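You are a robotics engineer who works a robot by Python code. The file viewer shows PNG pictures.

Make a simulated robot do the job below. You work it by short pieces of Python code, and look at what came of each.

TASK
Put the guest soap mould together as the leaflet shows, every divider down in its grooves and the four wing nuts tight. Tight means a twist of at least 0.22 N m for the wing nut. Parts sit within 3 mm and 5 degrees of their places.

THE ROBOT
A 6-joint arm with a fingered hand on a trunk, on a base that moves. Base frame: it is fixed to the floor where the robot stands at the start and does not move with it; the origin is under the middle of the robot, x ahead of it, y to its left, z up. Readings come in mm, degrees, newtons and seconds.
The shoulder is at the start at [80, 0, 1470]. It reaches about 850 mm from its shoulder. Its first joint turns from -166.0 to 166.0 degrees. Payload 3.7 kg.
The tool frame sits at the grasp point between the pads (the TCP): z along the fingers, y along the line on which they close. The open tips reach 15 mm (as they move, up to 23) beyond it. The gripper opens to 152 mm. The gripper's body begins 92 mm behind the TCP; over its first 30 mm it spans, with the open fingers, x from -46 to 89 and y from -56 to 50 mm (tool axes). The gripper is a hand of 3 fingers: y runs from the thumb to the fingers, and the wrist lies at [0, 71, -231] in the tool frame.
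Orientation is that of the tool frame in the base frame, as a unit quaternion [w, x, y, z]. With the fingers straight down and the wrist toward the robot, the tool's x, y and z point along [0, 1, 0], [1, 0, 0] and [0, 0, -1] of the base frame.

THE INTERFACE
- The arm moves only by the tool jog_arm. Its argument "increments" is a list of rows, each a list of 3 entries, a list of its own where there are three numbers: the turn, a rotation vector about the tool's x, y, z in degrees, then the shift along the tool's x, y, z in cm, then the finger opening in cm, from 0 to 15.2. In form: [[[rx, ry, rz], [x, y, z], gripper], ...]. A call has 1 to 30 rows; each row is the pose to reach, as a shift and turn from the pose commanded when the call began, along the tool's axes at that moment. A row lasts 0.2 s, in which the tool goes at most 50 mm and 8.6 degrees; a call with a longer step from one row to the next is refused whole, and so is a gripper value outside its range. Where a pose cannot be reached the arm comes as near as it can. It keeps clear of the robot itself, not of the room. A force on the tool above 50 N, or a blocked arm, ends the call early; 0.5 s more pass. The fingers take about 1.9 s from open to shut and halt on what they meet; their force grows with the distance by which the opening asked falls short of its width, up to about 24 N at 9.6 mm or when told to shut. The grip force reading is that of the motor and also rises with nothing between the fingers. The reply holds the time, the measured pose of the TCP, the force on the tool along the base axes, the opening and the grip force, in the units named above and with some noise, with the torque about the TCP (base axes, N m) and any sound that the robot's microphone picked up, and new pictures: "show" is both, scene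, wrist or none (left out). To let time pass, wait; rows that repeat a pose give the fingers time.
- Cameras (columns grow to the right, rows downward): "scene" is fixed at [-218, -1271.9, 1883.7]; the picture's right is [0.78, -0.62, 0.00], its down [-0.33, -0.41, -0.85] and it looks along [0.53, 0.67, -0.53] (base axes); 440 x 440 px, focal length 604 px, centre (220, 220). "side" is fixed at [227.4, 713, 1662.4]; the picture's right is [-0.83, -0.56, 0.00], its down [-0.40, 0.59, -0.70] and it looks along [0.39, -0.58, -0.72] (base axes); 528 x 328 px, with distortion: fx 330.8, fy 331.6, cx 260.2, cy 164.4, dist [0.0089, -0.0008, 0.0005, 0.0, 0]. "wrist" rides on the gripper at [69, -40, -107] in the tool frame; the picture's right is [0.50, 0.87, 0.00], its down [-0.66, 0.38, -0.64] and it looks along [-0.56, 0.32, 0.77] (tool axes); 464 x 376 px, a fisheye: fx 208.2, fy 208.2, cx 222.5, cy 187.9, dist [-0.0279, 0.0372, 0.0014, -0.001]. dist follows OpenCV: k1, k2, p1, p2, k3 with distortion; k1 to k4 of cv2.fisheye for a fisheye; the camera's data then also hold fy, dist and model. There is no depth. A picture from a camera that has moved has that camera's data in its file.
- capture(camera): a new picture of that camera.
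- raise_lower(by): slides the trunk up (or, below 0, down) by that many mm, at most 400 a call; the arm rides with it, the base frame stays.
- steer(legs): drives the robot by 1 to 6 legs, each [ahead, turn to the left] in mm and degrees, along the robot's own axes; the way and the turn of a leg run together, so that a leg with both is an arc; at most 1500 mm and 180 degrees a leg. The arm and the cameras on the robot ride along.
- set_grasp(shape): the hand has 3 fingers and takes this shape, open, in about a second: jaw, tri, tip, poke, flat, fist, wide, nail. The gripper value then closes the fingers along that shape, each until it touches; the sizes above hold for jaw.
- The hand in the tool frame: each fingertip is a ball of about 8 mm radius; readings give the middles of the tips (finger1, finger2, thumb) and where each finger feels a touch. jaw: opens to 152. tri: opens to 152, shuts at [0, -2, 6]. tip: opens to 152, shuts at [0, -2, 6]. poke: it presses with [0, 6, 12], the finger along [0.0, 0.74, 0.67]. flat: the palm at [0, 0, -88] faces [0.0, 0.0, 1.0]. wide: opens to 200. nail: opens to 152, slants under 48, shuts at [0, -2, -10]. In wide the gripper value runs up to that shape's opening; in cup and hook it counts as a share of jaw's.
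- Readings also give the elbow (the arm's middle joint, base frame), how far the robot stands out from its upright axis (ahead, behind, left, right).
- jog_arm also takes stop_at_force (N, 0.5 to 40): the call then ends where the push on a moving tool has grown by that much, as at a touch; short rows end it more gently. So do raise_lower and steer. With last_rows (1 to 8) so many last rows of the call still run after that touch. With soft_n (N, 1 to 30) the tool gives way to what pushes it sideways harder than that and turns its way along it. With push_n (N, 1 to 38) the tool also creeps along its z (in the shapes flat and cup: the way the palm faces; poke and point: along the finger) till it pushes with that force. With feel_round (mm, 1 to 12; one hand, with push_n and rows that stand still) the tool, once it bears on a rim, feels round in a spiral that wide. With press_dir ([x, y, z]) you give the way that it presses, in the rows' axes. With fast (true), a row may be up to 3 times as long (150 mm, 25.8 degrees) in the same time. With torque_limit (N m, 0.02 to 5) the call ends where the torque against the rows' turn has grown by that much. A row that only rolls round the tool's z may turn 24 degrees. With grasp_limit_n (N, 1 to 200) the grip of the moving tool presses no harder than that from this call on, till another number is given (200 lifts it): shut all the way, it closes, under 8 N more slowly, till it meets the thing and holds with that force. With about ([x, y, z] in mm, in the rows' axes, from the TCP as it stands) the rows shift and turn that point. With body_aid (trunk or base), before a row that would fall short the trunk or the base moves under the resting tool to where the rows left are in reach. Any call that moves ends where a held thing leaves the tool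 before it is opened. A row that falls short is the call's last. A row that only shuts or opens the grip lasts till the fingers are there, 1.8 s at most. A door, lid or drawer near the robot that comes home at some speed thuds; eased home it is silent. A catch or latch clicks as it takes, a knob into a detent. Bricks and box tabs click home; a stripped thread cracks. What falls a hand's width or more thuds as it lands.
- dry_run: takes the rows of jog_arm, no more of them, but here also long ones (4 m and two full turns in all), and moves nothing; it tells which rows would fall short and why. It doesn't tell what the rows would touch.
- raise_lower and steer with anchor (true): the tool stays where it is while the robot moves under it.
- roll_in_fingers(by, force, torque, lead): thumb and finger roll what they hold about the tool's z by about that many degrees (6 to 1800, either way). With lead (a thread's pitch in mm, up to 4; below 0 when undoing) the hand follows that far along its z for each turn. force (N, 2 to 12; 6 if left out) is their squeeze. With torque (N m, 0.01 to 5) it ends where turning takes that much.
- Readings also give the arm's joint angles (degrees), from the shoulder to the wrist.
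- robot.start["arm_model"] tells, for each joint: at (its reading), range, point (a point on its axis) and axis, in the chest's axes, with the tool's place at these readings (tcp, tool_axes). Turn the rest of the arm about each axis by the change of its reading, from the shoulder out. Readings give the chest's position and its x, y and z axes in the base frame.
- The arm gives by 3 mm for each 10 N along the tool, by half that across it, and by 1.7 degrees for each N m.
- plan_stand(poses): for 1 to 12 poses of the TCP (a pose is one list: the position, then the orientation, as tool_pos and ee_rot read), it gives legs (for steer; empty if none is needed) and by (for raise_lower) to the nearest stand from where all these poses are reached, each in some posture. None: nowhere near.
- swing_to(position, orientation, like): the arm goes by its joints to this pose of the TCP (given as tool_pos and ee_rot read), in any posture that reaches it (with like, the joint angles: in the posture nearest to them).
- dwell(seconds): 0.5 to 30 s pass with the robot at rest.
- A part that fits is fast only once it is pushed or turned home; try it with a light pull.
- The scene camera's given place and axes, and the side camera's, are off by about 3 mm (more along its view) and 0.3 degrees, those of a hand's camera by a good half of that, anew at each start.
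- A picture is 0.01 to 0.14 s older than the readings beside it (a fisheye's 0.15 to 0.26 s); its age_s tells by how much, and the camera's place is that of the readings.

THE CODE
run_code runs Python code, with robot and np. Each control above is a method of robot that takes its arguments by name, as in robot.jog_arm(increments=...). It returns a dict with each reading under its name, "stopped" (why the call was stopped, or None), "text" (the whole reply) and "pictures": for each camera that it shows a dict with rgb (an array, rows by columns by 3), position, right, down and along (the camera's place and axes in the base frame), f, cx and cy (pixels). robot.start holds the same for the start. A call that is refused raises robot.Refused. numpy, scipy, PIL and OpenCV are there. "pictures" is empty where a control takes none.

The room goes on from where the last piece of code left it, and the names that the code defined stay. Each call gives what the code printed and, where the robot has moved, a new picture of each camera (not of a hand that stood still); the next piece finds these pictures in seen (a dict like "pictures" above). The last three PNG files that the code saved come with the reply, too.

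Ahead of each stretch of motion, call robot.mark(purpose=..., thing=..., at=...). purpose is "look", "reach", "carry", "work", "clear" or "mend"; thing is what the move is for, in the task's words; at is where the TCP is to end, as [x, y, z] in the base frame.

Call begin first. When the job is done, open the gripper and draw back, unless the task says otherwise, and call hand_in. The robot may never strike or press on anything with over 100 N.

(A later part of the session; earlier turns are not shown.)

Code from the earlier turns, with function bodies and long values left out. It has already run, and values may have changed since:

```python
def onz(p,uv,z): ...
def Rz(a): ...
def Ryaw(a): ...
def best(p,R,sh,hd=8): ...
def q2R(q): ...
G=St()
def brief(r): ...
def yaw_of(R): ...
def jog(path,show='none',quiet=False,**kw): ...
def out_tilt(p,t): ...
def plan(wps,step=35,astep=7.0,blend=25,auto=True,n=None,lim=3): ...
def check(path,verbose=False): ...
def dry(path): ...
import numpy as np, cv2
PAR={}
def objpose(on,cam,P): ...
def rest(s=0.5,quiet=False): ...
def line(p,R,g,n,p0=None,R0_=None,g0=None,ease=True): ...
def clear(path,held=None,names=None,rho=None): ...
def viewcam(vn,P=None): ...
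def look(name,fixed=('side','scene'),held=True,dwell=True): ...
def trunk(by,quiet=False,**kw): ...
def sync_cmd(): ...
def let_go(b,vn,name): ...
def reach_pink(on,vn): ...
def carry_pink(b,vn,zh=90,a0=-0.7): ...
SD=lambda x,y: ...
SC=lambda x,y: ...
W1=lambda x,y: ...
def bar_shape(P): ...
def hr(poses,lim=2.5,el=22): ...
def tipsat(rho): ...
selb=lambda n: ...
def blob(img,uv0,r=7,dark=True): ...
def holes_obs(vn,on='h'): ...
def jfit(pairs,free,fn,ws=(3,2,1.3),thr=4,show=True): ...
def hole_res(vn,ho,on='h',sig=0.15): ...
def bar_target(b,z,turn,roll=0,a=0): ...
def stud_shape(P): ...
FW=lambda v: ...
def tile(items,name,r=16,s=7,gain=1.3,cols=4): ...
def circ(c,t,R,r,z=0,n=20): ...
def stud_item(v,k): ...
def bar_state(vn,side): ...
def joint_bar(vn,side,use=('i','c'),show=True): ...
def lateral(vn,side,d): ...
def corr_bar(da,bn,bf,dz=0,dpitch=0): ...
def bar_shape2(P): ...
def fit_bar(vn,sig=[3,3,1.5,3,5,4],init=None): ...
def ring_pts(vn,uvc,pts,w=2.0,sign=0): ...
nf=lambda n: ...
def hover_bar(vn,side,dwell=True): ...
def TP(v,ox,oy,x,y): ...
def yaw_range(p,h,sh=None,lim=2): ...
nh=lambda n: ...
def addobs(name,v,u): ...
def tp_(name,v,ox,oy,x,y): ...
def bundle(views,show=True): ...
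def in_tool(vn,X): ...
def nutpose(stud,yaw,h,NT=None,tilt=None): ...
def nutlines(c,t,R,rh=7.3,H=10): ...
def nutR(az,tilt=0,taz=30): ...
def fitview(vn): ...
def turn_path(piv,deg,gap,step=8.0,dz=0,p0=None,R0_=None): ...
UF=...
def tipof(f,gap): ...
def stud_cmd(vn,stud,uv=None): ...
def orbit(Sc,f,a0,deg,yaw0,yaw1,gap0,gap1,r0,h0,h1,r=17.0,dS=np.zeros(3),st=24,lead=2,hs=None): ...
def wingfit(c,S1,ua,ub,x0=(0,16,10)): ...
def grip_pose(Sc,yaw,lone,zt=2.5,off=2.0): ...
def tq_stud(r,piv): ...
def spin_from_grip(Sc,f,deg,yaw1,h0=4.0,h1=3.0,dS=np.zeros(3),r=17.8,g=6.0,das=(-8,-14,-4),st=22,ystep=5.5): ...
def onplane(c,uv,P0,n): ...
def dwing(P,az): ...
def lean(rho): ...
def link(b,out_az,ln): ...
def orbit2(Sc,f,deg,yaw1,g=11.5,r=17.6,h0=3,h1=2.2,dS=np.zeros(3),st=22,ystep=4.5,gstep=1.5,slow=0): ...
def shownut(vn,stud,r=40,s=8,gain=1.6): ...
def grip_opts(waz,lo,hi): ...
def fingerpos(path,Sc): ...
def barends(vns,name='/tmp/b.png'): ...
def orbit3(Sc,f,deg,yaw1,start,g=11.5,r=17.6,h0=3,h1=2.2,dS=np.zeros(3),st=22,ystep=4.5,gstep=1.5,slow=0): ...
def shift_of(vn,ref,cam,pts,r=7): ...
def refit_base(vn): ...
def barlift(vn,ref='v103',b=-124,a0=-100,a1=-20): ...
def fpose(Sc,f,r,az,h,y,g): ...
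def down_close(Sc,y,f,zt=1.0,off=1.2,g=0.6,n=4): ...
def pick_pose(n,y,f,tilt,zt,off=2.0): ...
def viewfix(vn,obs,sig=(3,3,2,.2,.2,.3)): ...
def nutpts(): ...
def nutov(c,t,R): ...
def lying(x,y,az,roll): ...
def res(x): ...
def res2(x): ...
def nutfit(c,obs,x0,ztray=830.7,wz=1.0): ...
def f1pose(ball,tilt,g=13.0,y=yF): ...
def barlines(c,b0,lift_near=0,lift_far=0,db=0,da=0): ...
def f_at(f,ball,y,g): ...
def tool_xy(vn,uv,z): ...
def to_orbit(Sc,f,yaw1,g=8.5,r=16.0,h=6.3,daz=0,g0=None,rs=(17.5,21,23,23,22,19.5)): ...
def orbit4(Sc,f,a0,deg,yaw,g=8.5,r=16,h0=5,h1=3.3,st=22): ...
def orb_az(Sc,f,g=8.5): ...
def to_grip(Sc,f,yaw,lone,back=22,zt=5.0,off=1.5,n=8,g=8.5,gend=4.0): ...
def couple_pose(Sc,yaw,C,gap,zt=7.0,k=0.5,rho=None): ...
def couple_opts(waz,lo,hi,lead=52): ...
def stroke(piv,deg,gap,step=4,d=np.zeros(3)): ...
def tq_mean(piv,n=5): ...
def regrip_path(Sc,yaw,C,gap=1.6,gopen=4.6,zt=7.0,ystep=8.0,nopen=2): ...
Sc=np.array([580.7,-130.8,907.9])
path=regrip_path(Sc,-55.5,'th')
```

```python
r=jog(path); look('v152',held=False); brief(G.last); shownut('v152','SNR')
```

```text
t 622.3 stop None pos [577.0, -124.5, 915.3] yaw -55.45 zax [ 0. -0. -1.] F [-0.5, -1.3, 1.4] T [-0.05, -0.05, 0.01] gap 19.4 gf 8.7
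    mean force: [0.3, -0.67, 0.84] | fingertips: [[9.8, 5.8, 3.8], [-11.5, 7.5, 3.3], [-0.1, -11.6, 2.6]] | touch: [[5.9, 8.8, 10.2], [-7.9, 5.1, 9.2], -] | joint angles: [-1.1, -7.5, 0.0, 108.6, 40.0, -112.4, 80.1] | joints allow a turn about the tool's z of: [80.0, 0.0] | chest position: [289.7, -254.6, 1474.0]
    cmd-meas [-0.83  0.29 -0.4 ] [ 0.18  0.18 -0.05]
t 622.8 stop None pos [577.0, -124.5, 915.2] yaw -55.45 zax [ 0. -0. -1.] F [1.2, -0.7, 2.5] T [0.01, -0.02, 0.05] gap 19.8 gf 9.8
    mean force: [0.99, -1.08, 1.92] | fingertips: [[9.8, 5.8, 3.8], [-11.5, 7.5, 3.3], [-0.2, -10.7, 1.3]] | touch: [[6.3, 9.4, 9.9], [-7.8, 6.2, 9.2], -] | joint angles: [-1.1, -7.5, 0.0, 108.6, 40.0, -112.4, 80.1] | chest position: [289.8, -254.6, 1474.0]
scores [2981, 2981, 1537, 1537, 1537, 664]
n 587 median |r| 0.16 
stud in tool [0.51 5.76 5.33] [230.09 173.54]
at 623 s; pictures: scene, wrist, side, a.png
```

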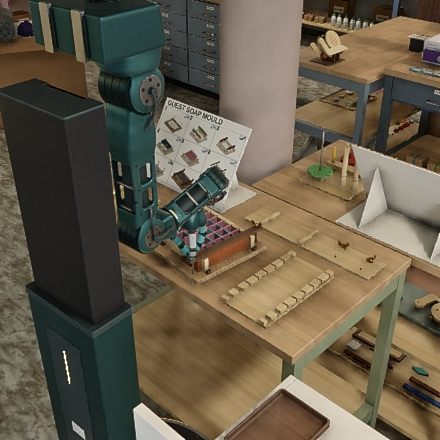

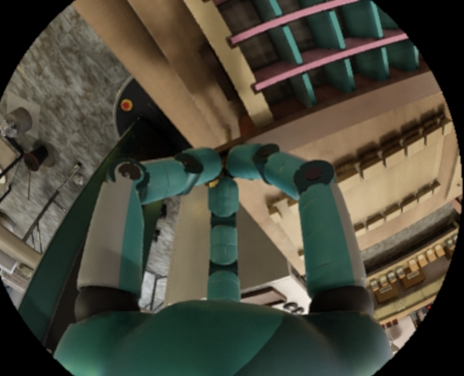

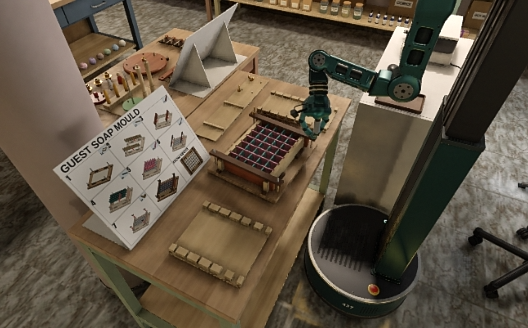

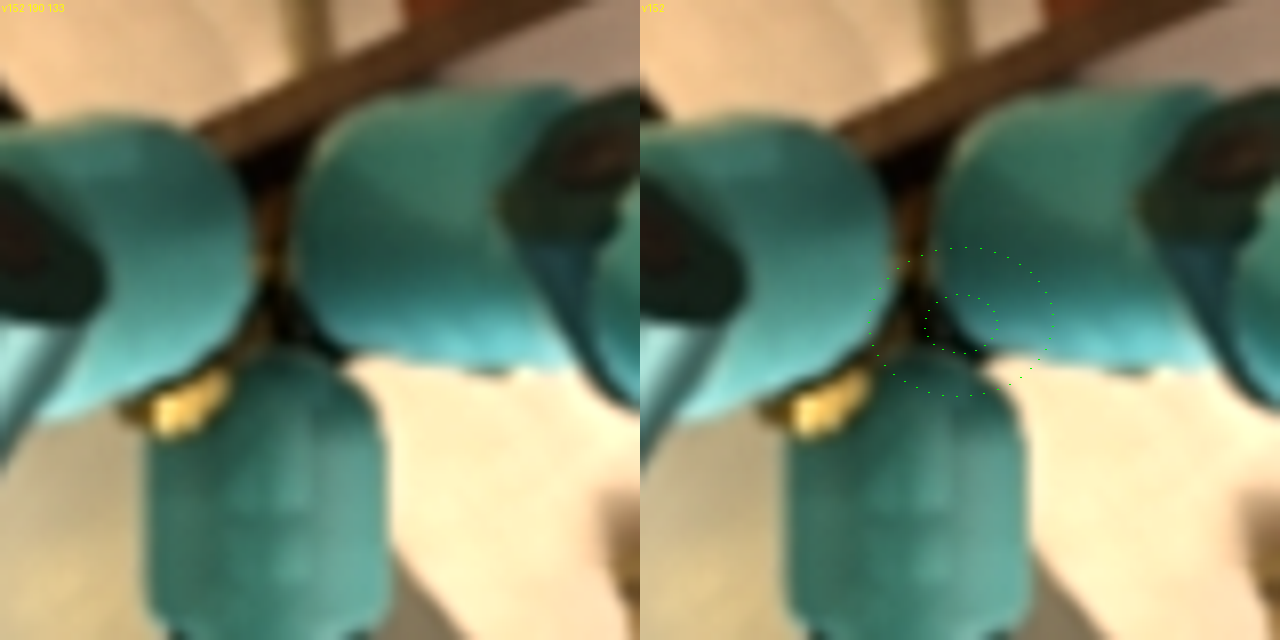

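```python
piv=np.array([0.0,7.0,0])
path=stroke(piv,-42,1.6,step=4,d=[0,0,0])
if check(path)>2:
    r=jog(path,torque_limit=0.30); print('tq',tq_stud(r,piv))
    look('v153',held=False); brief(G.last); shownut('v153','SNR'); tq_mean(piv,2)
```

```text
rows 12 min margin 4.2
t 626.7 stop None pos [584.3, -123.6, 915.8] yaw -96.54 zax [ 0. -0. -1.] F [4.0, -3.2, 2.8] T [-0.05, 0.06, 0.33] gap 19.8 gf 9.3
    fingertips: [[7.6, 4.5, 3.6], [-14.6, 8.8, 5.4], [0.0, -10.1, 2.4]] | touch: [[7.6, 11.1, 2.8], [-13.5, 4.6, 4.5], -] | joint angles: [-0.7, -14.6, 0.0, 114.9, 37.5, -86.2, 110.9] | joints allow a turn about the tool's z of: [50.0, -40.0] | chest position: [289.0, -254.8, 1472.3]
    cmd-meas [-3.25  0.56 -0.9 ] [ 0.12  0.11 -0.96]
tq 0.2996316980150212
t 627.2 stop None pos [584.3, -123.6, 915.8] yaw -97.11 zax [ 0. -0. -1.] F [4.9, -4.0, 2.3] T [-0.1, 0.09, 0.37] gap 19.8 gf 8.8
    mean force: [4.16, -3.0, 2.49] | fingertips: [[7.6, 4.5, 3.6], [-14.6, 8.8, 5.4], [0.0, -10.1, 2.4]] | touch: [[7.1, 10.8, 2.0], [-13.3, 4.8, 5.3], -] | joint angles: [-1.0, -14.8, 0.0, 115.1, 37.2, -85.6, 111.4] | chest position: [289.2, -255.2, 1472.4]
scores [2890, 2885, 2873, 1992, 1798, 1742]
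n 755 median |r| 0.18 
stud in tool [-2.78  6.61  7.55] [228.57 175.51]
tq [0.33 0.31] mean 0.324 F [4.92, -3.31, 2.84]
at 628 s; pictures: scene, wrist, side, a.png
```

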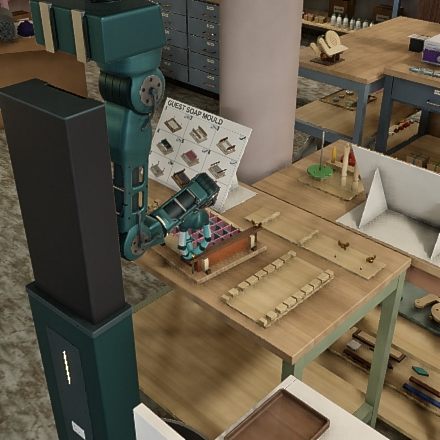

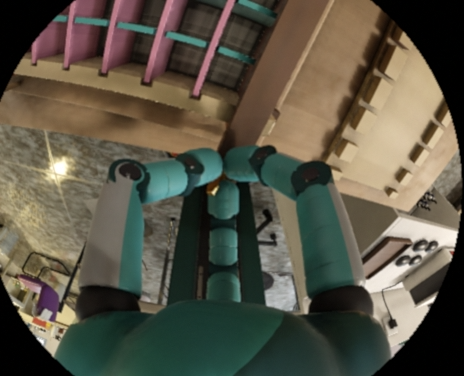

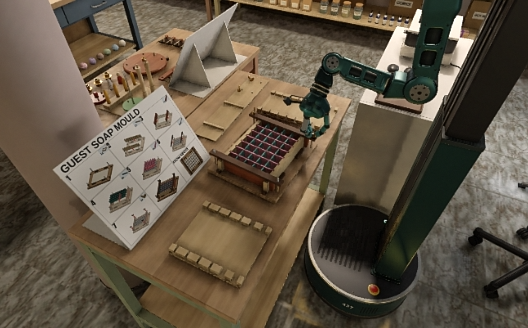

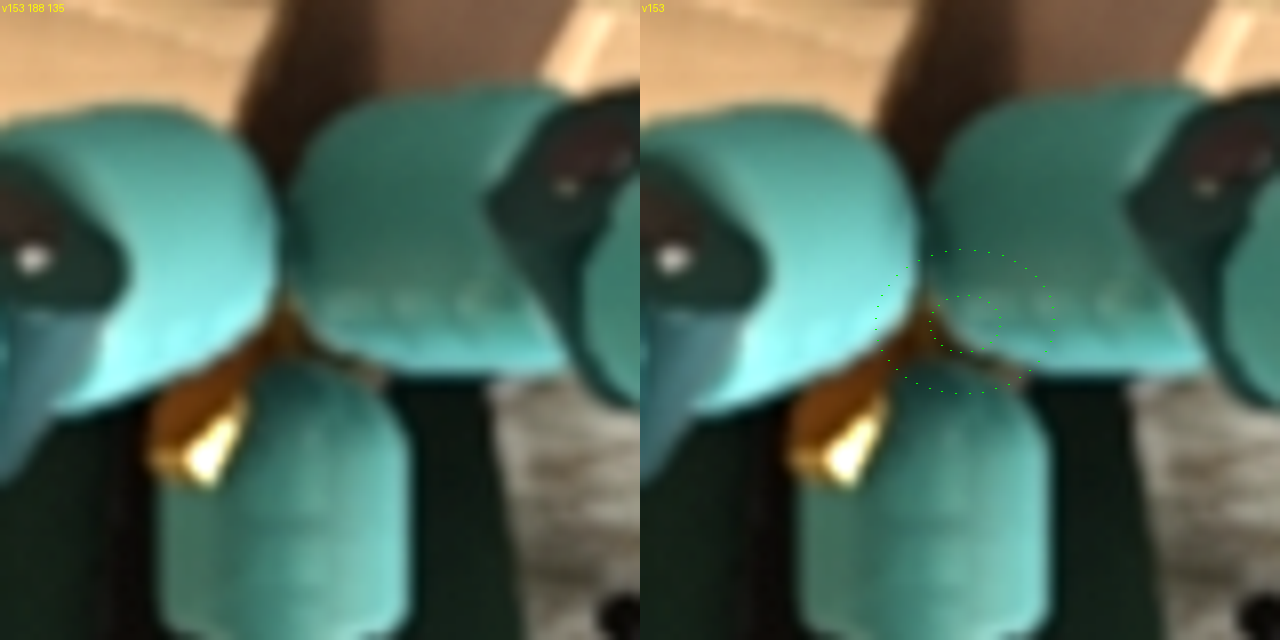

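```python
SF=objpose('SFR',None,PAR)[0]; print(SF,G.sh)
for h in (1473,1450,1430,1400,1350,1300,1250,1200,1150): print(h,yaw_range(SF+[0,0,7],h))
print(couple_opts(113,-170,-20,50))
for vn in ('v153',):
    pass
```

```text
[ 827.82 -118.23  908.14] [ 367.57 -239.01 1472.4 ]
1473 (-157, -51)
1450 (-157, -37)
1430 (-157, -23)
1400 (-155, -53)
1350 (-155, -71)
1300 (-153, -85)
1250 (-151, -97)
1200 (-149, -117)
1150 None
[(-47.0, 'f2'), (-107.0, 'th'), (-167.0, 'f1')]
at 628 s; pictures: none, as the robot has not moved
```

```python
robot.mark(purpose='clear',thing='wing nut (near right)',at=[581,-131,960])
p0=G.p.copy(); y0=yaw_of(G.R); C0=p0+G.R@piv
rel_=[(C0+Rz(a)@(p0-C0)+[0,0,dz],Rz(a)@G.R,g) for a,dz,g in((5,0,2.6),(11,0,3.8),(17,5,4.6))]
SFc=SF+[0.4,-2.0,0]
hov=SFc+[0,0,7+15+38]
sv=(G.p,G.R,G.gap); G.p,G.R,G.gap=rel_[-1]
rest_=plan([(rel_[-1][0]+[8,0,48],-74,4.6),(hov+[-40,0,4],-50,4.6),(hov,-45,4.6)],step=38)
G.p,G.R,G.gap=sv
path=rel_+rest_; clear(path); dry(path)
if check(path)>2:
    r=jog(path[:5],quiet=True) if False else None
print([p.round(0).tolist() for p,R,g in path])
```

```text
2:stud/h 4:BR_/h 6:BR_/h 14:stud/h 24:stud/h 41:stud/h 55:BR_/h 56:BR_/h 56:BR_/h 57:stud/h 52:stud/h 48:stud/h 48:stud/h 48:stud/h
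every row is in reach
fingertips at the last pose, as now bent (base frame): [[838.0, -118.0, 965.0], [824.0, -137.0, 963.0], [821.0, -113.0, 966.0]]
rows 14 min margin 2.7
[[580.0, -123.0, 915.0], [580.0, -123.0, 915.0], [579.0, -123.0, 920.0], [582.0, -123.0, 937.0], [598.0, -123.0, 966.0], [632.0, -122.0, 969.0], [668.0, -122.0, 970.0], [703.0, -121.0, 970.0], [738.0, -121.0, 971.0], [774.0, -120.0, 972.0], [806.0, -120.0, 970.0], [823.0, -120.0, 969.0], [827.0, -120.0, 968.0], [828.0, -120.0, 968.0]]
at 628 s; pictures: scene, wrist, side
```

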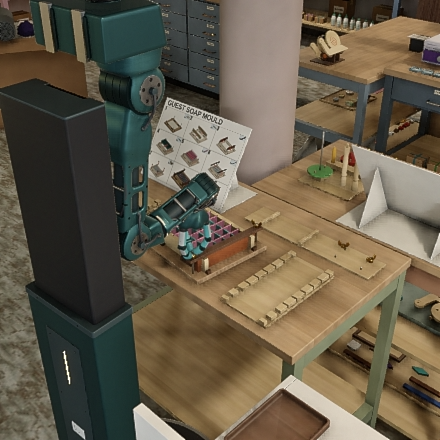

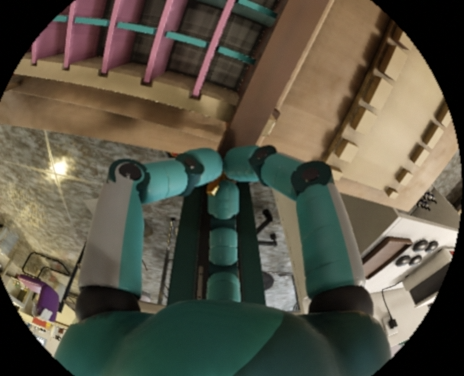

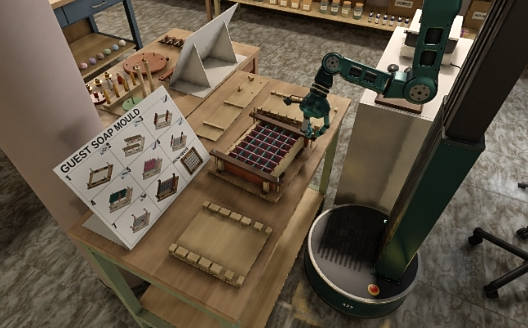

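```python
r=jog(path[:3],quiet=True); print(r['finger_gap'],r['fingertips'],r['wrist_force'])
robot.mark(purpose='reach',thing='wing nut (far right)',at=[828,-119,915])
r=jog(path[3:])
r=trunk(-38)
look('v154',held=False); shownut('v154','SFR')
```

```text
46.2 [[28.6, 16.3, 5.9], [-27.1, 16.5, 5.5], [0.0, -31.2, 6.3]] [-0.4, 0.4, -0.2]
t 632.9 stop None pos [827.3, -121.4, 967.0] yaw -45.08 zax [-0.  0. -1.] F [0.0, 0.2, 0.8] T [0.02, 0.03, 0.01] gap 46.3 gf 0.0
    fingertips: [[28.1, 15.1, 5.6], [-27.5, 16.0, 7.0], [0.0, -31.2, 6.3]] | joint angles: [4.0, 42.3, 0.0, 45.2, 33.2, -111.1, 58.2] | joints allow a turn about the tool's z of: [110.0, -30.0] | chest position: [290.1, -254.8, 1473.9]
    cmd-meas [0.92 1.17 1.14] [-0.02 -0.26  0.08]
t 634.0 stop None pos [828.2, -122.0, 930.7] yaw -45.08 zax [-0.01  0.   -1.  ] F [0.2, 0.5, 0.7] T [0.01, -0.03, -0.03] gap 46.3 gf 0.1
    fingertips: [[28.1, 15.1, 5.6], [-27.5, 16.0, 7.0], [0.0, -31.2, 6.3]] | joint angles: [4.0, 42.4, 0.0, 44.9, 33.2, -110.9, 58.1] | chest position: [289.1, -253.1, 1435.0]
scores [5291, 5291, 5290, 5290, 5290, 5289]
n 1172 median |r| 0.30 
stud in tool [ 0.42 -1.71 20.36] [220.4  156.92]
at 634 s; pictures: scene, wrist, side, a.png
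```

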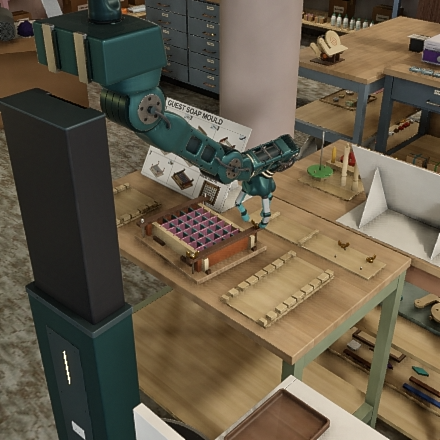

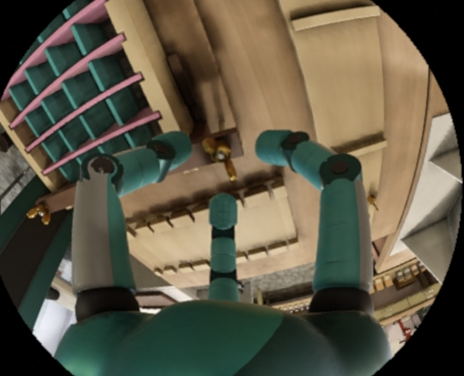

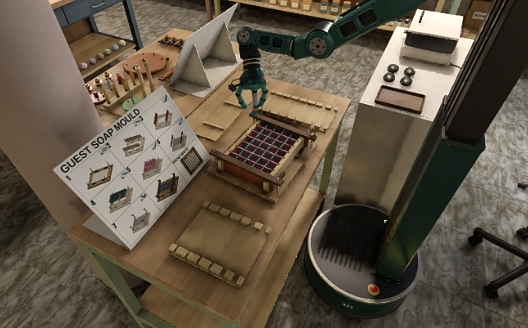

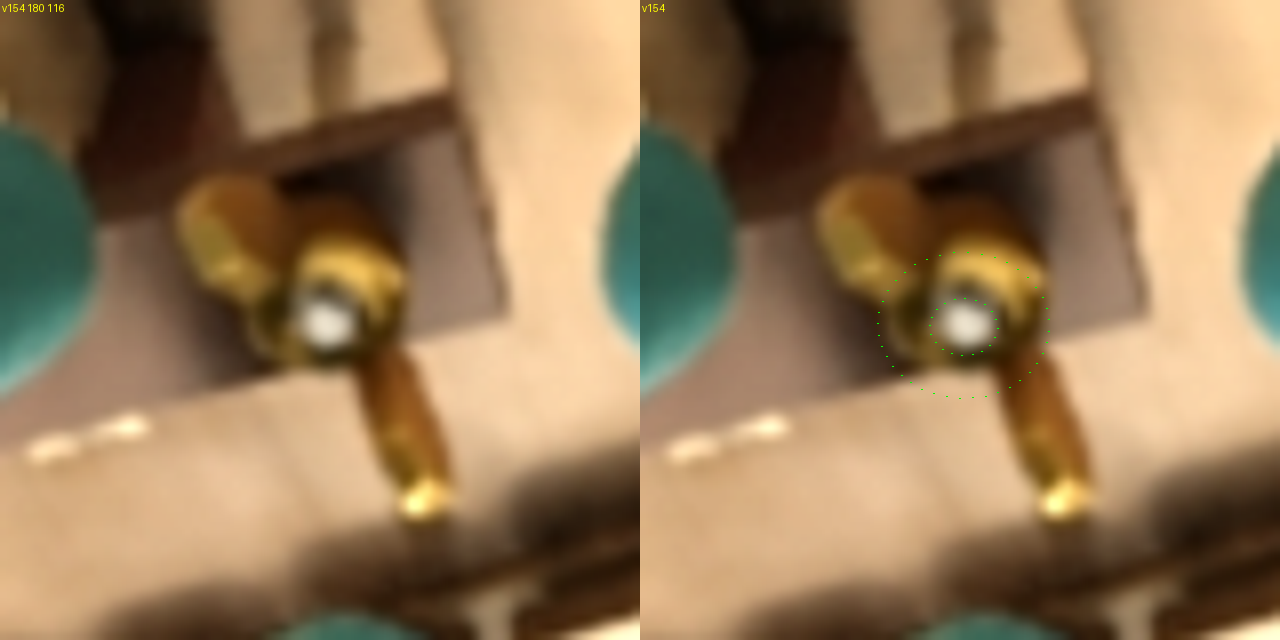

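```python
c=viewcam('v154'); S=objpose('SFR',None,PAR)[0]; S1=onz(c,(220.9,156.6),S[2])[0]; print(S,S1)
w=wingfit(c,S1,np.array([206.9,146.6]),np.array([233.1,178.3])); print(w)
Sc=stud_cmd('v154','SFR',(220.9,156.6)); print(Sc)
print(couple_opts(w[0][0],-170,-20,55))
```

```text
[ 827.82 -118.23  908.14] [ 828.23 -118.06  908.14]
(array([109.4,  15.5,   8.6]), array([ 0.1 , -0.  ,  0.12,  0.01]))
[ 827.72 -118.56  909.78]
[(-45.6, 'f2'), (-105.6, 'th'), (-165.6, 'f1')]
at 634 s; pictures: none, as the robot has not moved
```

```python
Sc=np.array([827.7,-118.6,909.2]); gp=1.7
pe,Re=couple_pose(Sc,-45,'f2',gp)
up=np.array([0,0,1.0])
path=[(G.p+(pe+14*up-G.p)*s,Re,g) for s,g in((0.4,3.3),(0.8,2.3),(1,gp),(1,gp))]+[(pe+z*up,Re,gp) for z in(11,7,3,0)]
fingerpos(path,Sc)
if check(path)>2:
    r=jog(path,stop_at_force=4)
    look('v155',held=False,fixed=()); brief(G.last); shownut('v155','SFR')
```

```text
3.3 ['f1 r23 az5 h15', 'f2 r29 az-104 h15', 'th r22 az144 h15']
2.3 ['f1 r17 az-5 h15', 'f2 r26 az-105 h15', 'th r17 az155 h15']
1.7 ['f1 r14 az-15 h15', 'f2 r25 az-105 h15', 'th r14 az165 h15']
1.7 ['f1 r14 az-15 h15', 'f2 r25 az-105 h15', 'th r14 az165 h15']
1.7 ['f1 r14 az-15 h12', 'f2 r25 az-105 h12', 'th r14 az165 h12']
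1.7 ['f1 r14 az-15 h8', 'f2 r25 az-105 h8', 'th r14 az165 h8']
1.7 ['f1 r14 az-15 h4', 'f2 r25 az-105 h4', 'th r14 az165 h4']
1.7 ['f1 r14 az-15 h1', 'f2 r25 az-105 h1', 'th r14 az165 h1']
rows 8 min margin 2.4
t 636.5 stop stopped in row 8: the force on the tool changed by as much as was asked; the commanded pose now lies on the row's line, as far along as the tool got pos [827.3, -128.2, 922.7] yaw -45.08 zax [-0.01  0.   -1.  ] F [0.5, 0.5, 0.2] T [0.03, -0.01, 0.04] gap 16.4 gf 0.1
    fingertips: [[16.4, 9.2, 6.7], [-16.5, 9.2, 6.8], [-0.1, -17.6, 5.3]] | joint angles: [4.8, 41.9, 0.0, 44.4, 32.7, -110.5, 56.8] | joints allow a turn about the tool's z of: [110.0, -30.0] | chest position: [289.2, -253.5, 1434.8] | stopped in row 8: the force on the tool changed by as much as was asked; the commanded pose now lies on the row's line, as far along as the tool got
    cmd-meas [0. 0. 0.] [0. 0. 0.]
t 637.1 stop None pos [827.2, -128.1, 923.0] yaw -45.08 zax [-0.01  0.   -1.  ] F [1.2, -0.2, -0.8] T [-0.04, 0.03, 0.0] gap 16.5 gf 0.0
    mean force: [0.25, -0.03, -0.1] | fingertips: [[15.5, 10.0, 6.6], [-14.8, 9.2, 7.0], [-0.1, -17.6, 5.3]] | joint angles: [4.8, 41.9, 0.0, 44.4, 32.7, -110.5, 56.8] | chest position: [288.9, -253.4, 1434.8]
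scores [4963, 4959, 4959, 4957, 4952, 4268]
n 1113 median |r| 0.27 
stud in tool [ 7.35 -4.9  13.46] [221.26 152.6 ]
at 637 s; pictures: scene, wrist, side, a.png
```

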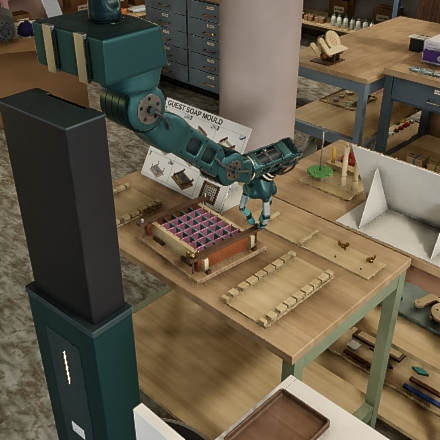

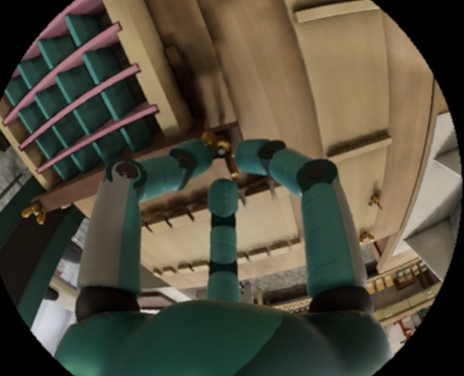

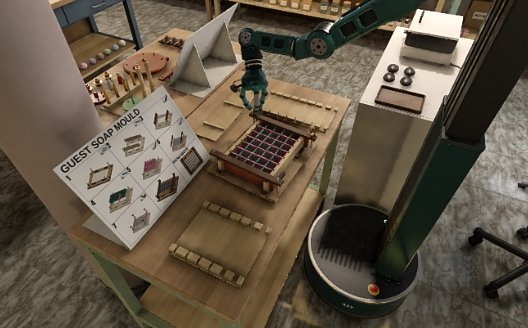

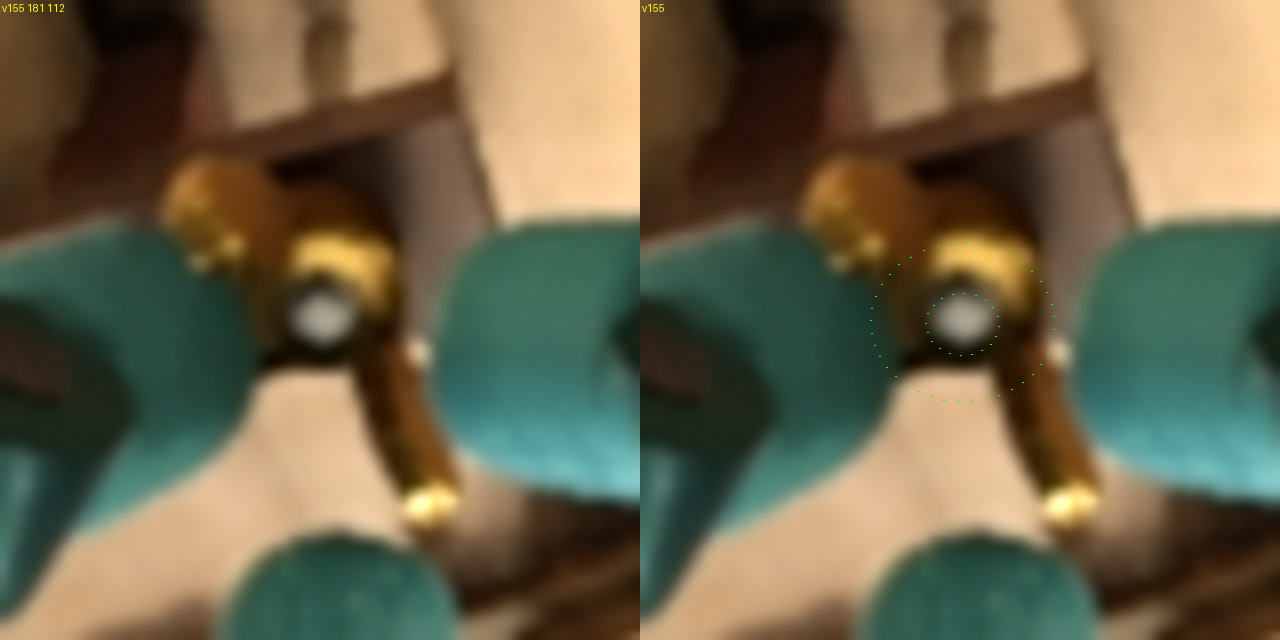

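```python
print(sync_cmd())
t=tool_xy('v155',(221.5,152.0),13.5); print(t); Sc=G.p+G.R@t; print(Sc)
pe,Re=couple_pose(Sc,-45,'f2',gp)
robot.mark(purpose='work',thing='wing nut (far right)',at=pe.round(1).tolist())
piv=-UF['f2']*(8+5*gp)/2
pre=line(pe,Re,gp,3)
path=pre+turn_path(piv,-62,gp,step=6,p0=pe,R0_=Re)
if check(path)>2:
    r=jog(path,torque_limit=0.3); print('tq',tq_stud(r,piv))
    look('v156',held=False,fixed=()); brief(G.last); shownut('v156','SFR'); tq_mean(piv,1)
```

```text
(array([-1.74,  0.44, -0.19]), array([-0.12, -0.29,  0.07]))
[ 7.82 -4.98 13.5 ]
[ 827.56 -118.71  909.01]
rows 15 min margin 4.7
t 640.5 stop None pos [818.9, -120.2, 916.9] yaw -106.80 zax [ 0. -0. -1.] F [-3.1, -1.0, -0.3] T [-0.02, 0.0, 0.05] gap 15.5 gf 0.1
    fingertips: [[16.5, 9.1, 6.9], [-14.8, 9.2, 7.0], [-0.3, -16.3, 6.2]] | touch: [[10.2, 8.6, 7.2], -, [5.7, -16.7, 4.0]] | joint angles: [4.6, 23.8, 0.0, 76.0, 36.2, -82.7, 114.5] | joints allow a turn about the tool's z of: [50.0, -100.0] | chest position: [288.2, -253.2, 1434.7]
    cmd-meas [ 0.62 -0.37 -0.89] [ 0.15  0.21 -0.2 ]
tq 0.05218954009638666
t 641.0 stop None pos [819.0, -120.5, 916.5] yaw -106.80 zax [ 0. -0. -1.] F [-1.9, -1.2, -1.5] T [-0.02, -0.03, 0.12] gap 17.4 gf 0.0
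    mean force: [-2.54, -1.91, -0.87] | fingertips: [[15.8, 9.4, 5.4], [-14.8, 9.2, 7.0], [-0.3, -16.3, 6.2]] | touch: [[9.3, 8.8, 6.3], -, [6.0, -16.9, 4.2]] | joint angles: [4.6, 23.7, 0.0, 76.0, 36.3, -82.7, 114.5] | chest position: [288.3, -253.3, 1434.7]
scores [3068, 3067, 3064, 3063, 2416, 2411]
n 867 median |r| 0.34 
stud in tool [ 8.21 -1.75  8.58] [226.12 157.52]
tq [0.07] mean 0.071 F [-1.98, -1.83, -0.78]
at 641 s; pictures: scene, wrist, side, a.png
```

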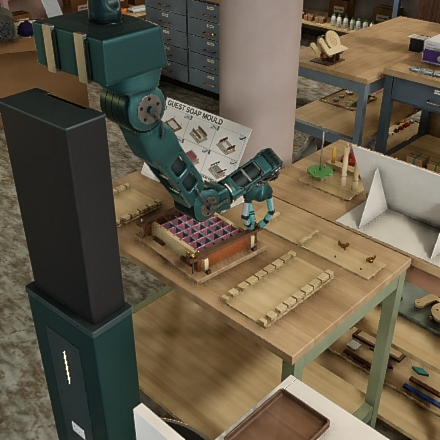

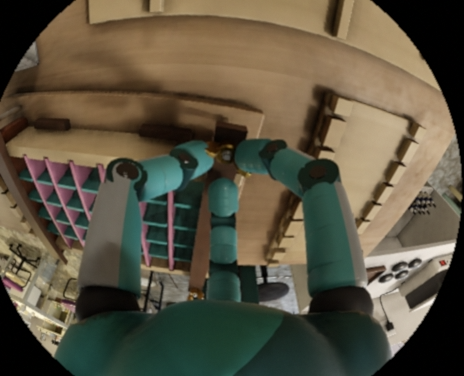

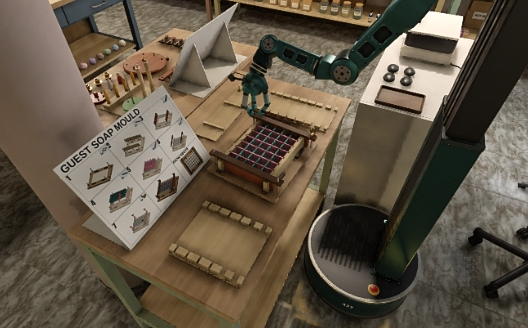

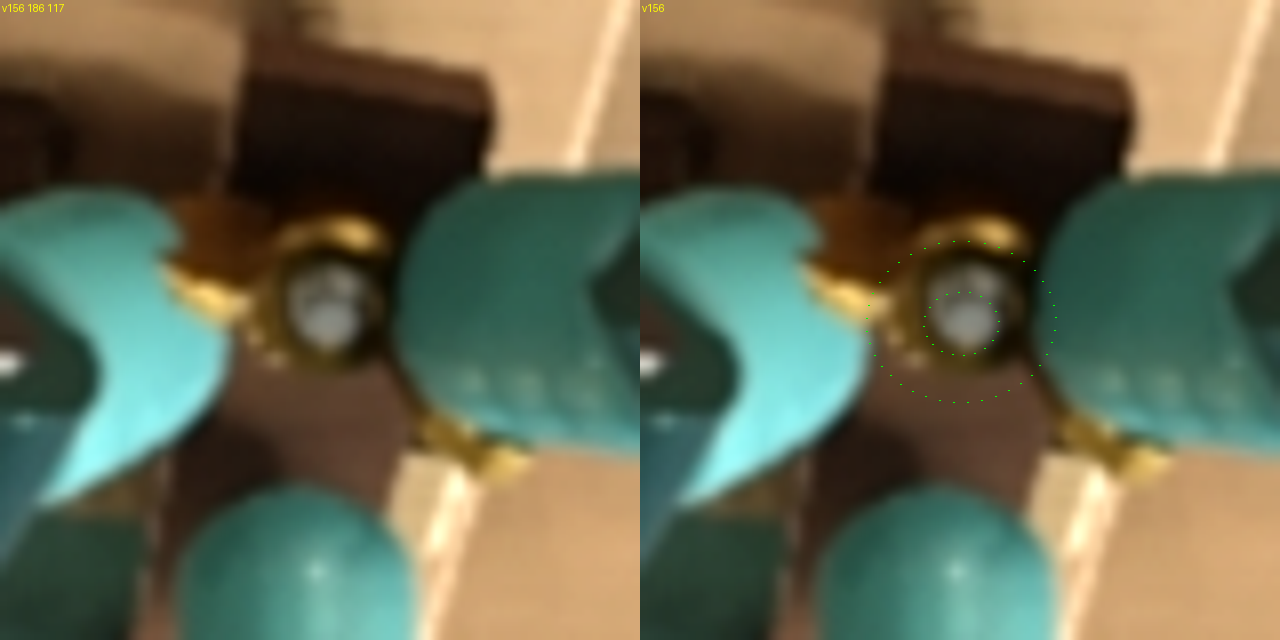

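```python
path=stroke(piv,-46,gp,step=6,d=[-0.5,-1.8,-1.3]); dry(path)
if check(path)>2:
    r=jog(path,torque_limit=0.25); print('tq',tq_stud(r,piv))
    look('v157',held=False,fixed=()); brief(G.last); shownut('v157','SFR'); tq_mean(piv,1)
```

```text
every row is in reach
fingertips at the last pose, as now bent (base frame): [[819.0, -134.0, 909.0], [805.0, -107.0, 908.0], [835.0, -108.0, 909.0]]
rows 9 min margin 7.3
t 643.7 stop None pos [821.4, -115.5, 914.9] yaw -152.93 zax [ 0.01  0.   -1.  ] F [1.9, 2.4, 2.1] T [0.0, -0.03, 0.23] gap 17.0 gf 0.0
    fingertips: [[14.9, 9.4, 6.1], [-14.8, 9.2, 7.0], [0.5, -16.6, 6.4]] | touch: [[9.2, 8.3, 5.5], -, [5.8, -18.3, 4.3]] | joint angles: [-1.6, 17.5, 0.0, 85.6, 10.0, -63.9, 164.7] | joints allow a turn about the tool's z of: [0.0, -140.0] | chest position: [288.6, -253.7, 1434.6]
    cmd-meas [-1.26 -0.52 -0.19] [-0.11  0.47 -0.07]
tq 0.20486040768332064
t 644.2 stop None pos [821.4, -115.5, 914.8] yaw -152.77 zax [ 0.01 -0.   -1.  ] F [1.5, 1.4, 2.8] T [-0.01, -0.07, 0.23] gap 17.0 gf 0.0
    mean force: [1.01, 1.81, 2.36] | fingertips: [[14.9, 9.4, 6.1], [-14.8, 9.2, 7.0], [0.5, -16.6, 6.4]] | touch: [[8.8, 8.1, 5.3], -, [5.4, -18.1, 3.7]] | joint angles: [-1.6, 17.5, 0.0, 85.6, 10.0, -63.9, 164.6] | chest position: [288.6, -253.7, 1434.7]
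scores [2550, 2550, 2548, 2548, 2547, 2539]
n 721 median |r| 0.38 
stud in tool [ 7.58 -3.48  5.6 ] [223.3  159.56]
tq [0.19] mean 0.191 F [1.2, 1.98, 2.63]
at 645 s; pictures: scene, wrist, side, a.png
```

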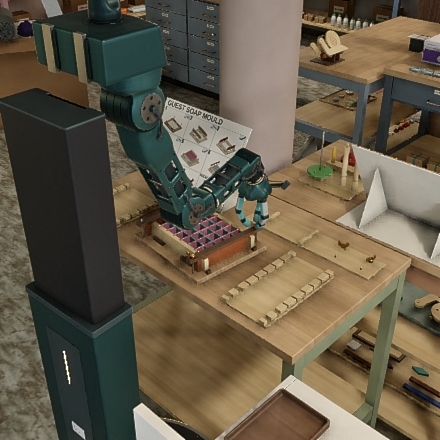

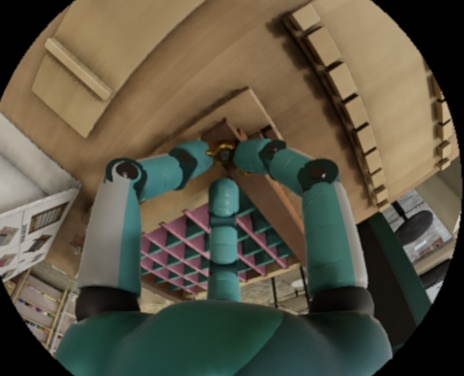

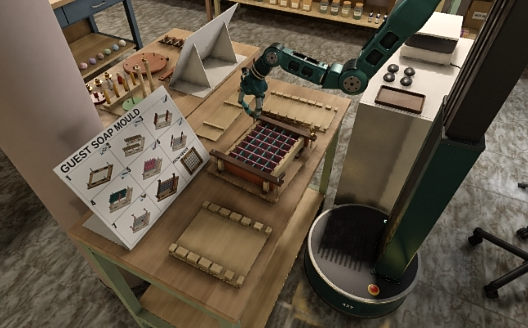

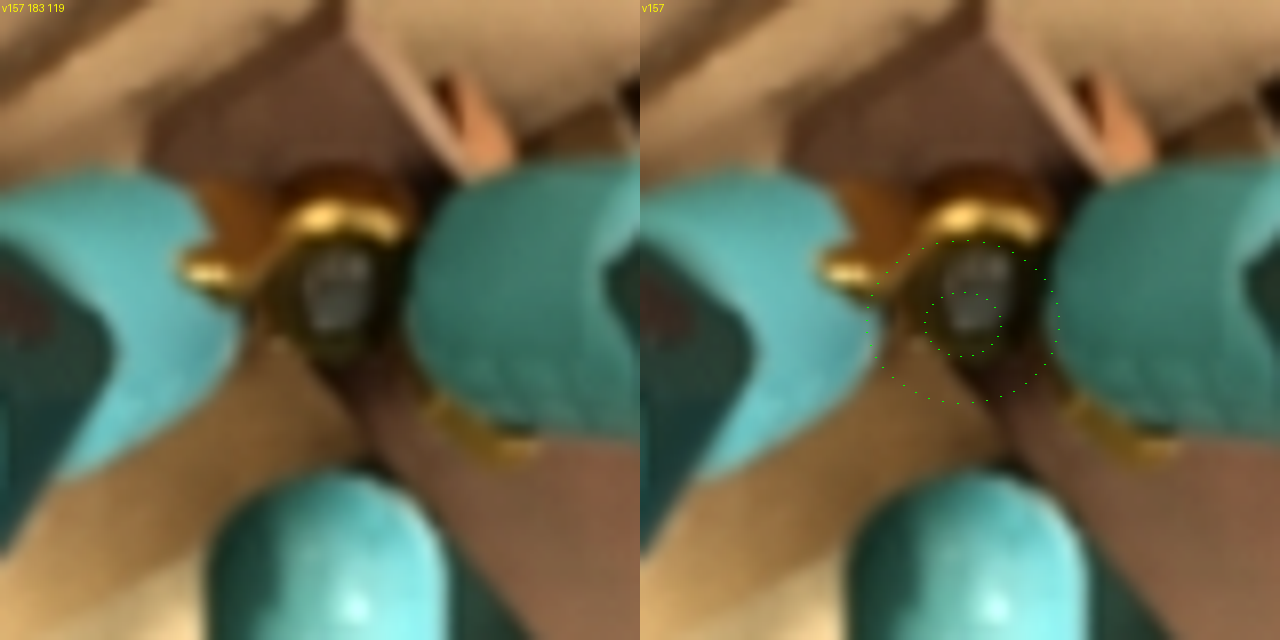

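```python
def hop_path(Sc,yaw,C,piv_old,gap=1.7,zt=7.0,lift=20,ystep=8.0):
    y0=yaw_of(G.R); p0=G.p.copy(); C0=p0+G.R@piv_old; pn=-UF[C]*(8+5*gap)/2+[0,0,zt]
    n=int(np.ceil(abs(yaw-y0)/ystep))+1; v=np.ones(n); v[0]=0.7; v[-1]=0.5; ss=np.cumsum(v)/v.sum(); out=[]
    pe,Re=couple_pose(Sc,yaw,C,gap,zt)
    for i,s in enumerate(ss):
        R=Ryaw(y0+(yaw-y0)*s); k=np.clip((i-3)/max(1,n-5),0,1)
        pa=C0-R@piv_old; pb=Sc-R@pn
        dz=lift*np.clip((i-0.6)/3,0,1)-(4 if i==n-1 else 0)
        out.append((pa*(1-k)+pb*k+[0,0,dz],R,gap))
    return out+[(pe+[0,0,z],Re,gap) for z in (10,4,0)]
Sc=np.array([827.4,-119.0,908.7])
path=hop_path(Sc,-60,'f1',piv); fingerpos(path,Sc); dry(path)
if check(path)>2:
    r=jog(path)
    look('v158',held=False,fixed=()); brief(G.last); shownut('v158','SFR')
```

```text
1.7 ['f1 r16 az-116 h0', 'f2 r24 az156 h0', 'th r13 az61 h0']
1.7 ['f1 r16 az-109 h3', 'f2 r25 az164 h3', 'th r13 az69 h3']
1.7 ['f1 r16 az-102 h9', 'f2 r25 az171 h9', 'th r13 az78 h9']
1.7 ['f1 r16 az-96 h16', 'f2 r25 az179 h16', 'th r13 az86 h16']
1.7 ['f1 r17 az-83 h20', 'f2 r24 az-172 h20', 'th r12 az87 h20']
1.7 ['f1 r17 az-71 h20', 'f2 r22 az-162 h20', 'th r12 az87 h20']
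1.7 ['f1 r18 az-59 h20', 'f2 r21 az-152 h20', 'th r12 az87 h20']
1.7 ['f1 r19 az-47 h21', 'f2 r19 az-142 h21', 'th r12 az86 h21']
1.7 ['f1 r21 az-36 h21', 'f2 r18 az-131 h21', 'th r12 az85 h21']
1.7 ['f1 r22 az-25 h21', 'f2 r17 az-120 h21', 'th r12 az85 h21']
1.7 ['f1 r23 az-14 h21', 'f2 r15 az-107 h21', 'th r13 az85 h21']
1.7 ['f1 r25 az-4 h21', 'f2 r14 az-94 h21', 'th r14 az86 h21']
1.7 ['f1 r25 az0 h17', 'f2 r14 az-90 h17', 'th r14 az90 h17']
1.7 ['f1 r25 az0 h11', 'f2 r14 az-90 h11', 'th r14 az90 h11']
1.7 ['f1 r25 az0 h5', 'f2 r14 az-90 h5', 'th r14 az90 h5']
1.7 ['f1 r25 az0 h1', 'f2 r14 az-90 h1', 'th r14 az90 h1']
every row is in reach
fingertips at the last pose, as now bent (base frame): [[853.0, -119.0, 910.0], [827.0, -134.0, 909.0], [827.0, -104.0, 910.0]]
rows 16 min margin 9.7
t 648.1 stop None pos [835.1, -120.0, 916.0] yaw -60.09 zax [ 0.  0. -1.] F [0.4, -0.2, 1.1] T [0.03, 0.0, 0.02] gap 17.8 gf 0.1
    fingertips: [[14.2, 8.3, 5.8], [-14.8, 9.2, 7.0], [0.5, -16.6, 6.4]] | joint angles: [5.0, 40.3, 0.0, 46.2, 37.2, -102.0, 69.4] | joints allow a turn about the tool's z of: [100.0, -20.0] | chest position: [288.9, -254.1, 1434.6]
    cmd-meas [ 0.55  1.   -0.3 ] [-0.17  0.19  0.09]
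t 648.6 stop None pos [835.1, -120.1, 916.3] yaw -60.09 zax [ 0.  0. -1.] F [0.5, 0.6, 0.7] T [0.01, 0.0, -0.03] gap 17.8 gf 0.0
    mean force: [0.26, 0.02, -0.45] | fingertips: [[14.2, 8.3, 5.8], [-14.8, 9.2, 7.0], [0.5, -16.6, 6.4]] | joint angles: [5.0, 40.2, 0.0, 46.4, 37.3, -102.0, 69.4] | chest position: [288.8, -254.1, 1434.6]
scores [4923, 4912, 4911, 4910, 3529, 3524]
n 1112 median |r| 0.33 
stud in tool [-7.09 -3.2   7.85] [212.83 173.88]
at 649 s; pictures: scene, wrist, side, a.png
```

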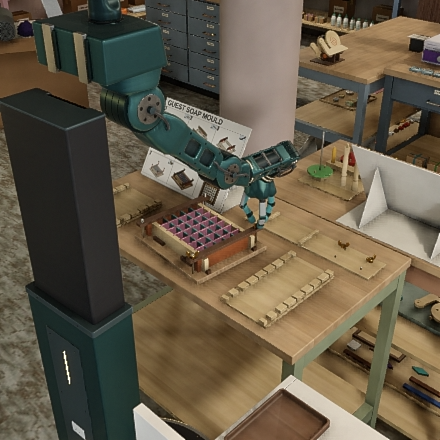

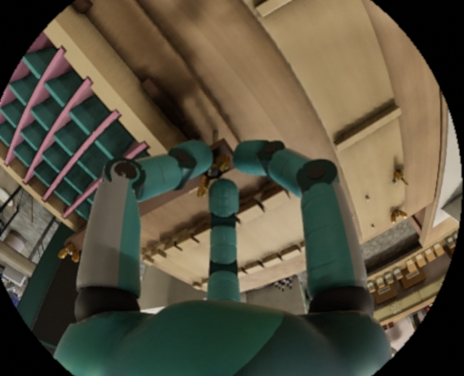

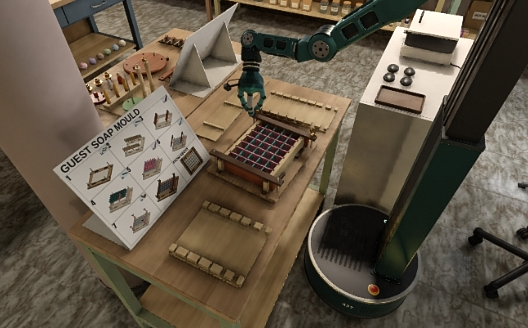

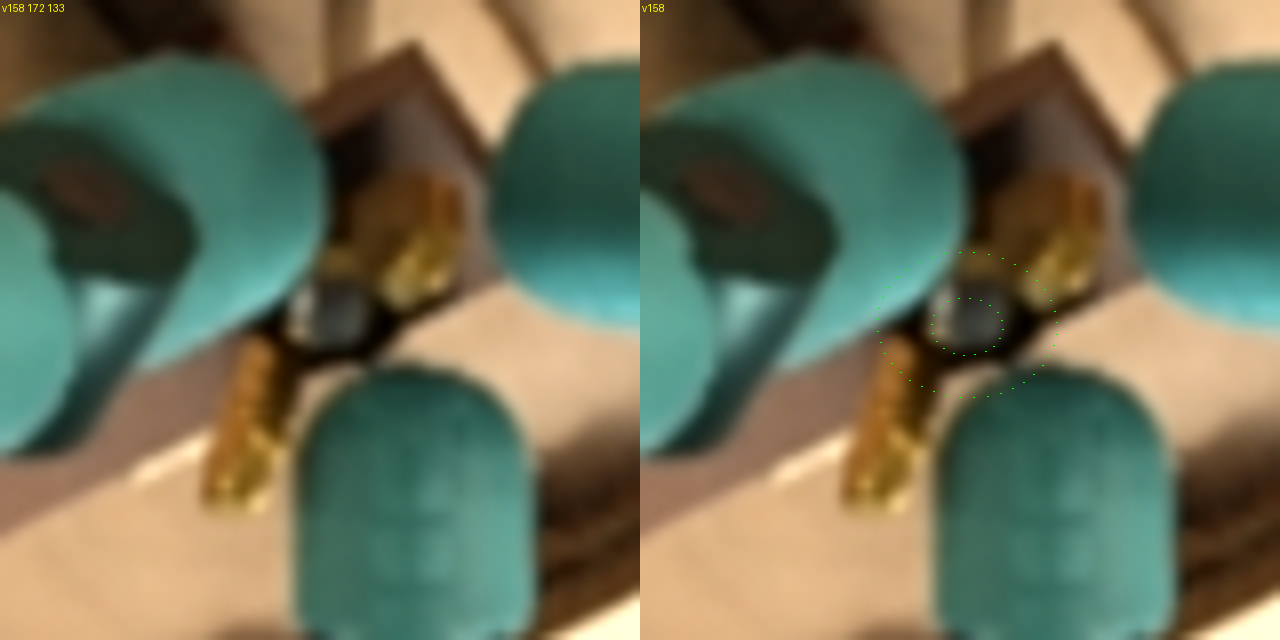

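```python
c=viewcam('v158'); S1=onz(c,(213.6,173.0),908.14)[0]; print(wingfit(c,S1,np.array([202,193.6]),np.array([225.1,166.1])), tool_xy('v158',(213.6,173.0),7.6))
piv=np.array([-6.6,-3.4,0])
path=turn_path(piv,-24,gp,step=8)[:-1]
path=path+turn_path(piv,-68-(yaw_of(path[-1][1])-yaw_of(G.R)),gp,step=4,p0=path[-1][0],R0_=path[-1][1])
n=len(path); path=[(p+np.array([-0.8,-1.2,-0.6])*(i+1)/n,R,g) for i,(p,R,g) in enumerate(path)]
if check(path)>2:
    r=jog(path,torque_limit=0.31); print('tq',tq_stud(r,piv))
    if r['stopped']: sync_cmd()
    look('v159',held=False,fixed=()); brief(G.last); shownut('v159','SFR'); tq_mean(piv,2)
```

```text
(array([205.2,  13.5,   8.4]), array([0.31, 0.  , 0.28, 0.03])) [-6.02 -3.18  7.6 ]
rows 16 min margin 14.5
t 653.5 stop None pos [830.4, -128.3, 917.0] yaw -127.56 zax [ 0. -0. -1.] F [0.5, -3.3, 0.9] T [0.02, 0.0, 0.32] gap 16.8 gf 0.2
    fingertips: [[14.2, 8.3, 5.8], [-15.2, 7.2, 5.8], [0.6, -17.1, 7.1]] | touch: [-, [-20.2, 4.3, 4.8], [3.5, -12.1, 6.7]] | joint angles: [4.1, 22.0, 0.0, 78.8, 28.6, -72.4, 133.0] | joints allow a turn about the tool's z of: [30.0, -100.0] | chest position: [288.5, -255.5, 1435.0]
    cmd-meas [ 0.14  1.   -1.9 ] [ 0.    0.   -0.44]
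tq 0.3129328174809819
t 654.0 stop None pos [830.3, -128.3, 916.9] yaw -127.56 zax [-0.  0. -1.] F [0.9, -2.3, 0.4] T [0.0, 0.01, 0.3] gap 17.5 gf 0.0
    mean force: [0.45, -3.12, 0.28] | fingertips: [[14.2, 8.3, 5.8], [-15.2, 7.2, 5.8], [0.6, -17.6, 6.0]] | touch: [-, [-20.0, 5.7, 4.2], [3.4, -12.3, 6.1]] | joint angles: [4.1, 22.0, 0.0, 78.8, 28.6, -72.5, 133.1] | chest position: [288.9, -255.3, 1434.9]
scores [2160, 2159, 2159, 2158, 2158, 1891]
n 613 median |r| 0.36 
stud in tool [-7.7  -4.62  6.12] [210.43 175.19]
tq [0.29 0.29] mean 0.293 F [0.24, -3.26, 0.4]
at 655 s; pictures: scene, wrist, side, a.png
```

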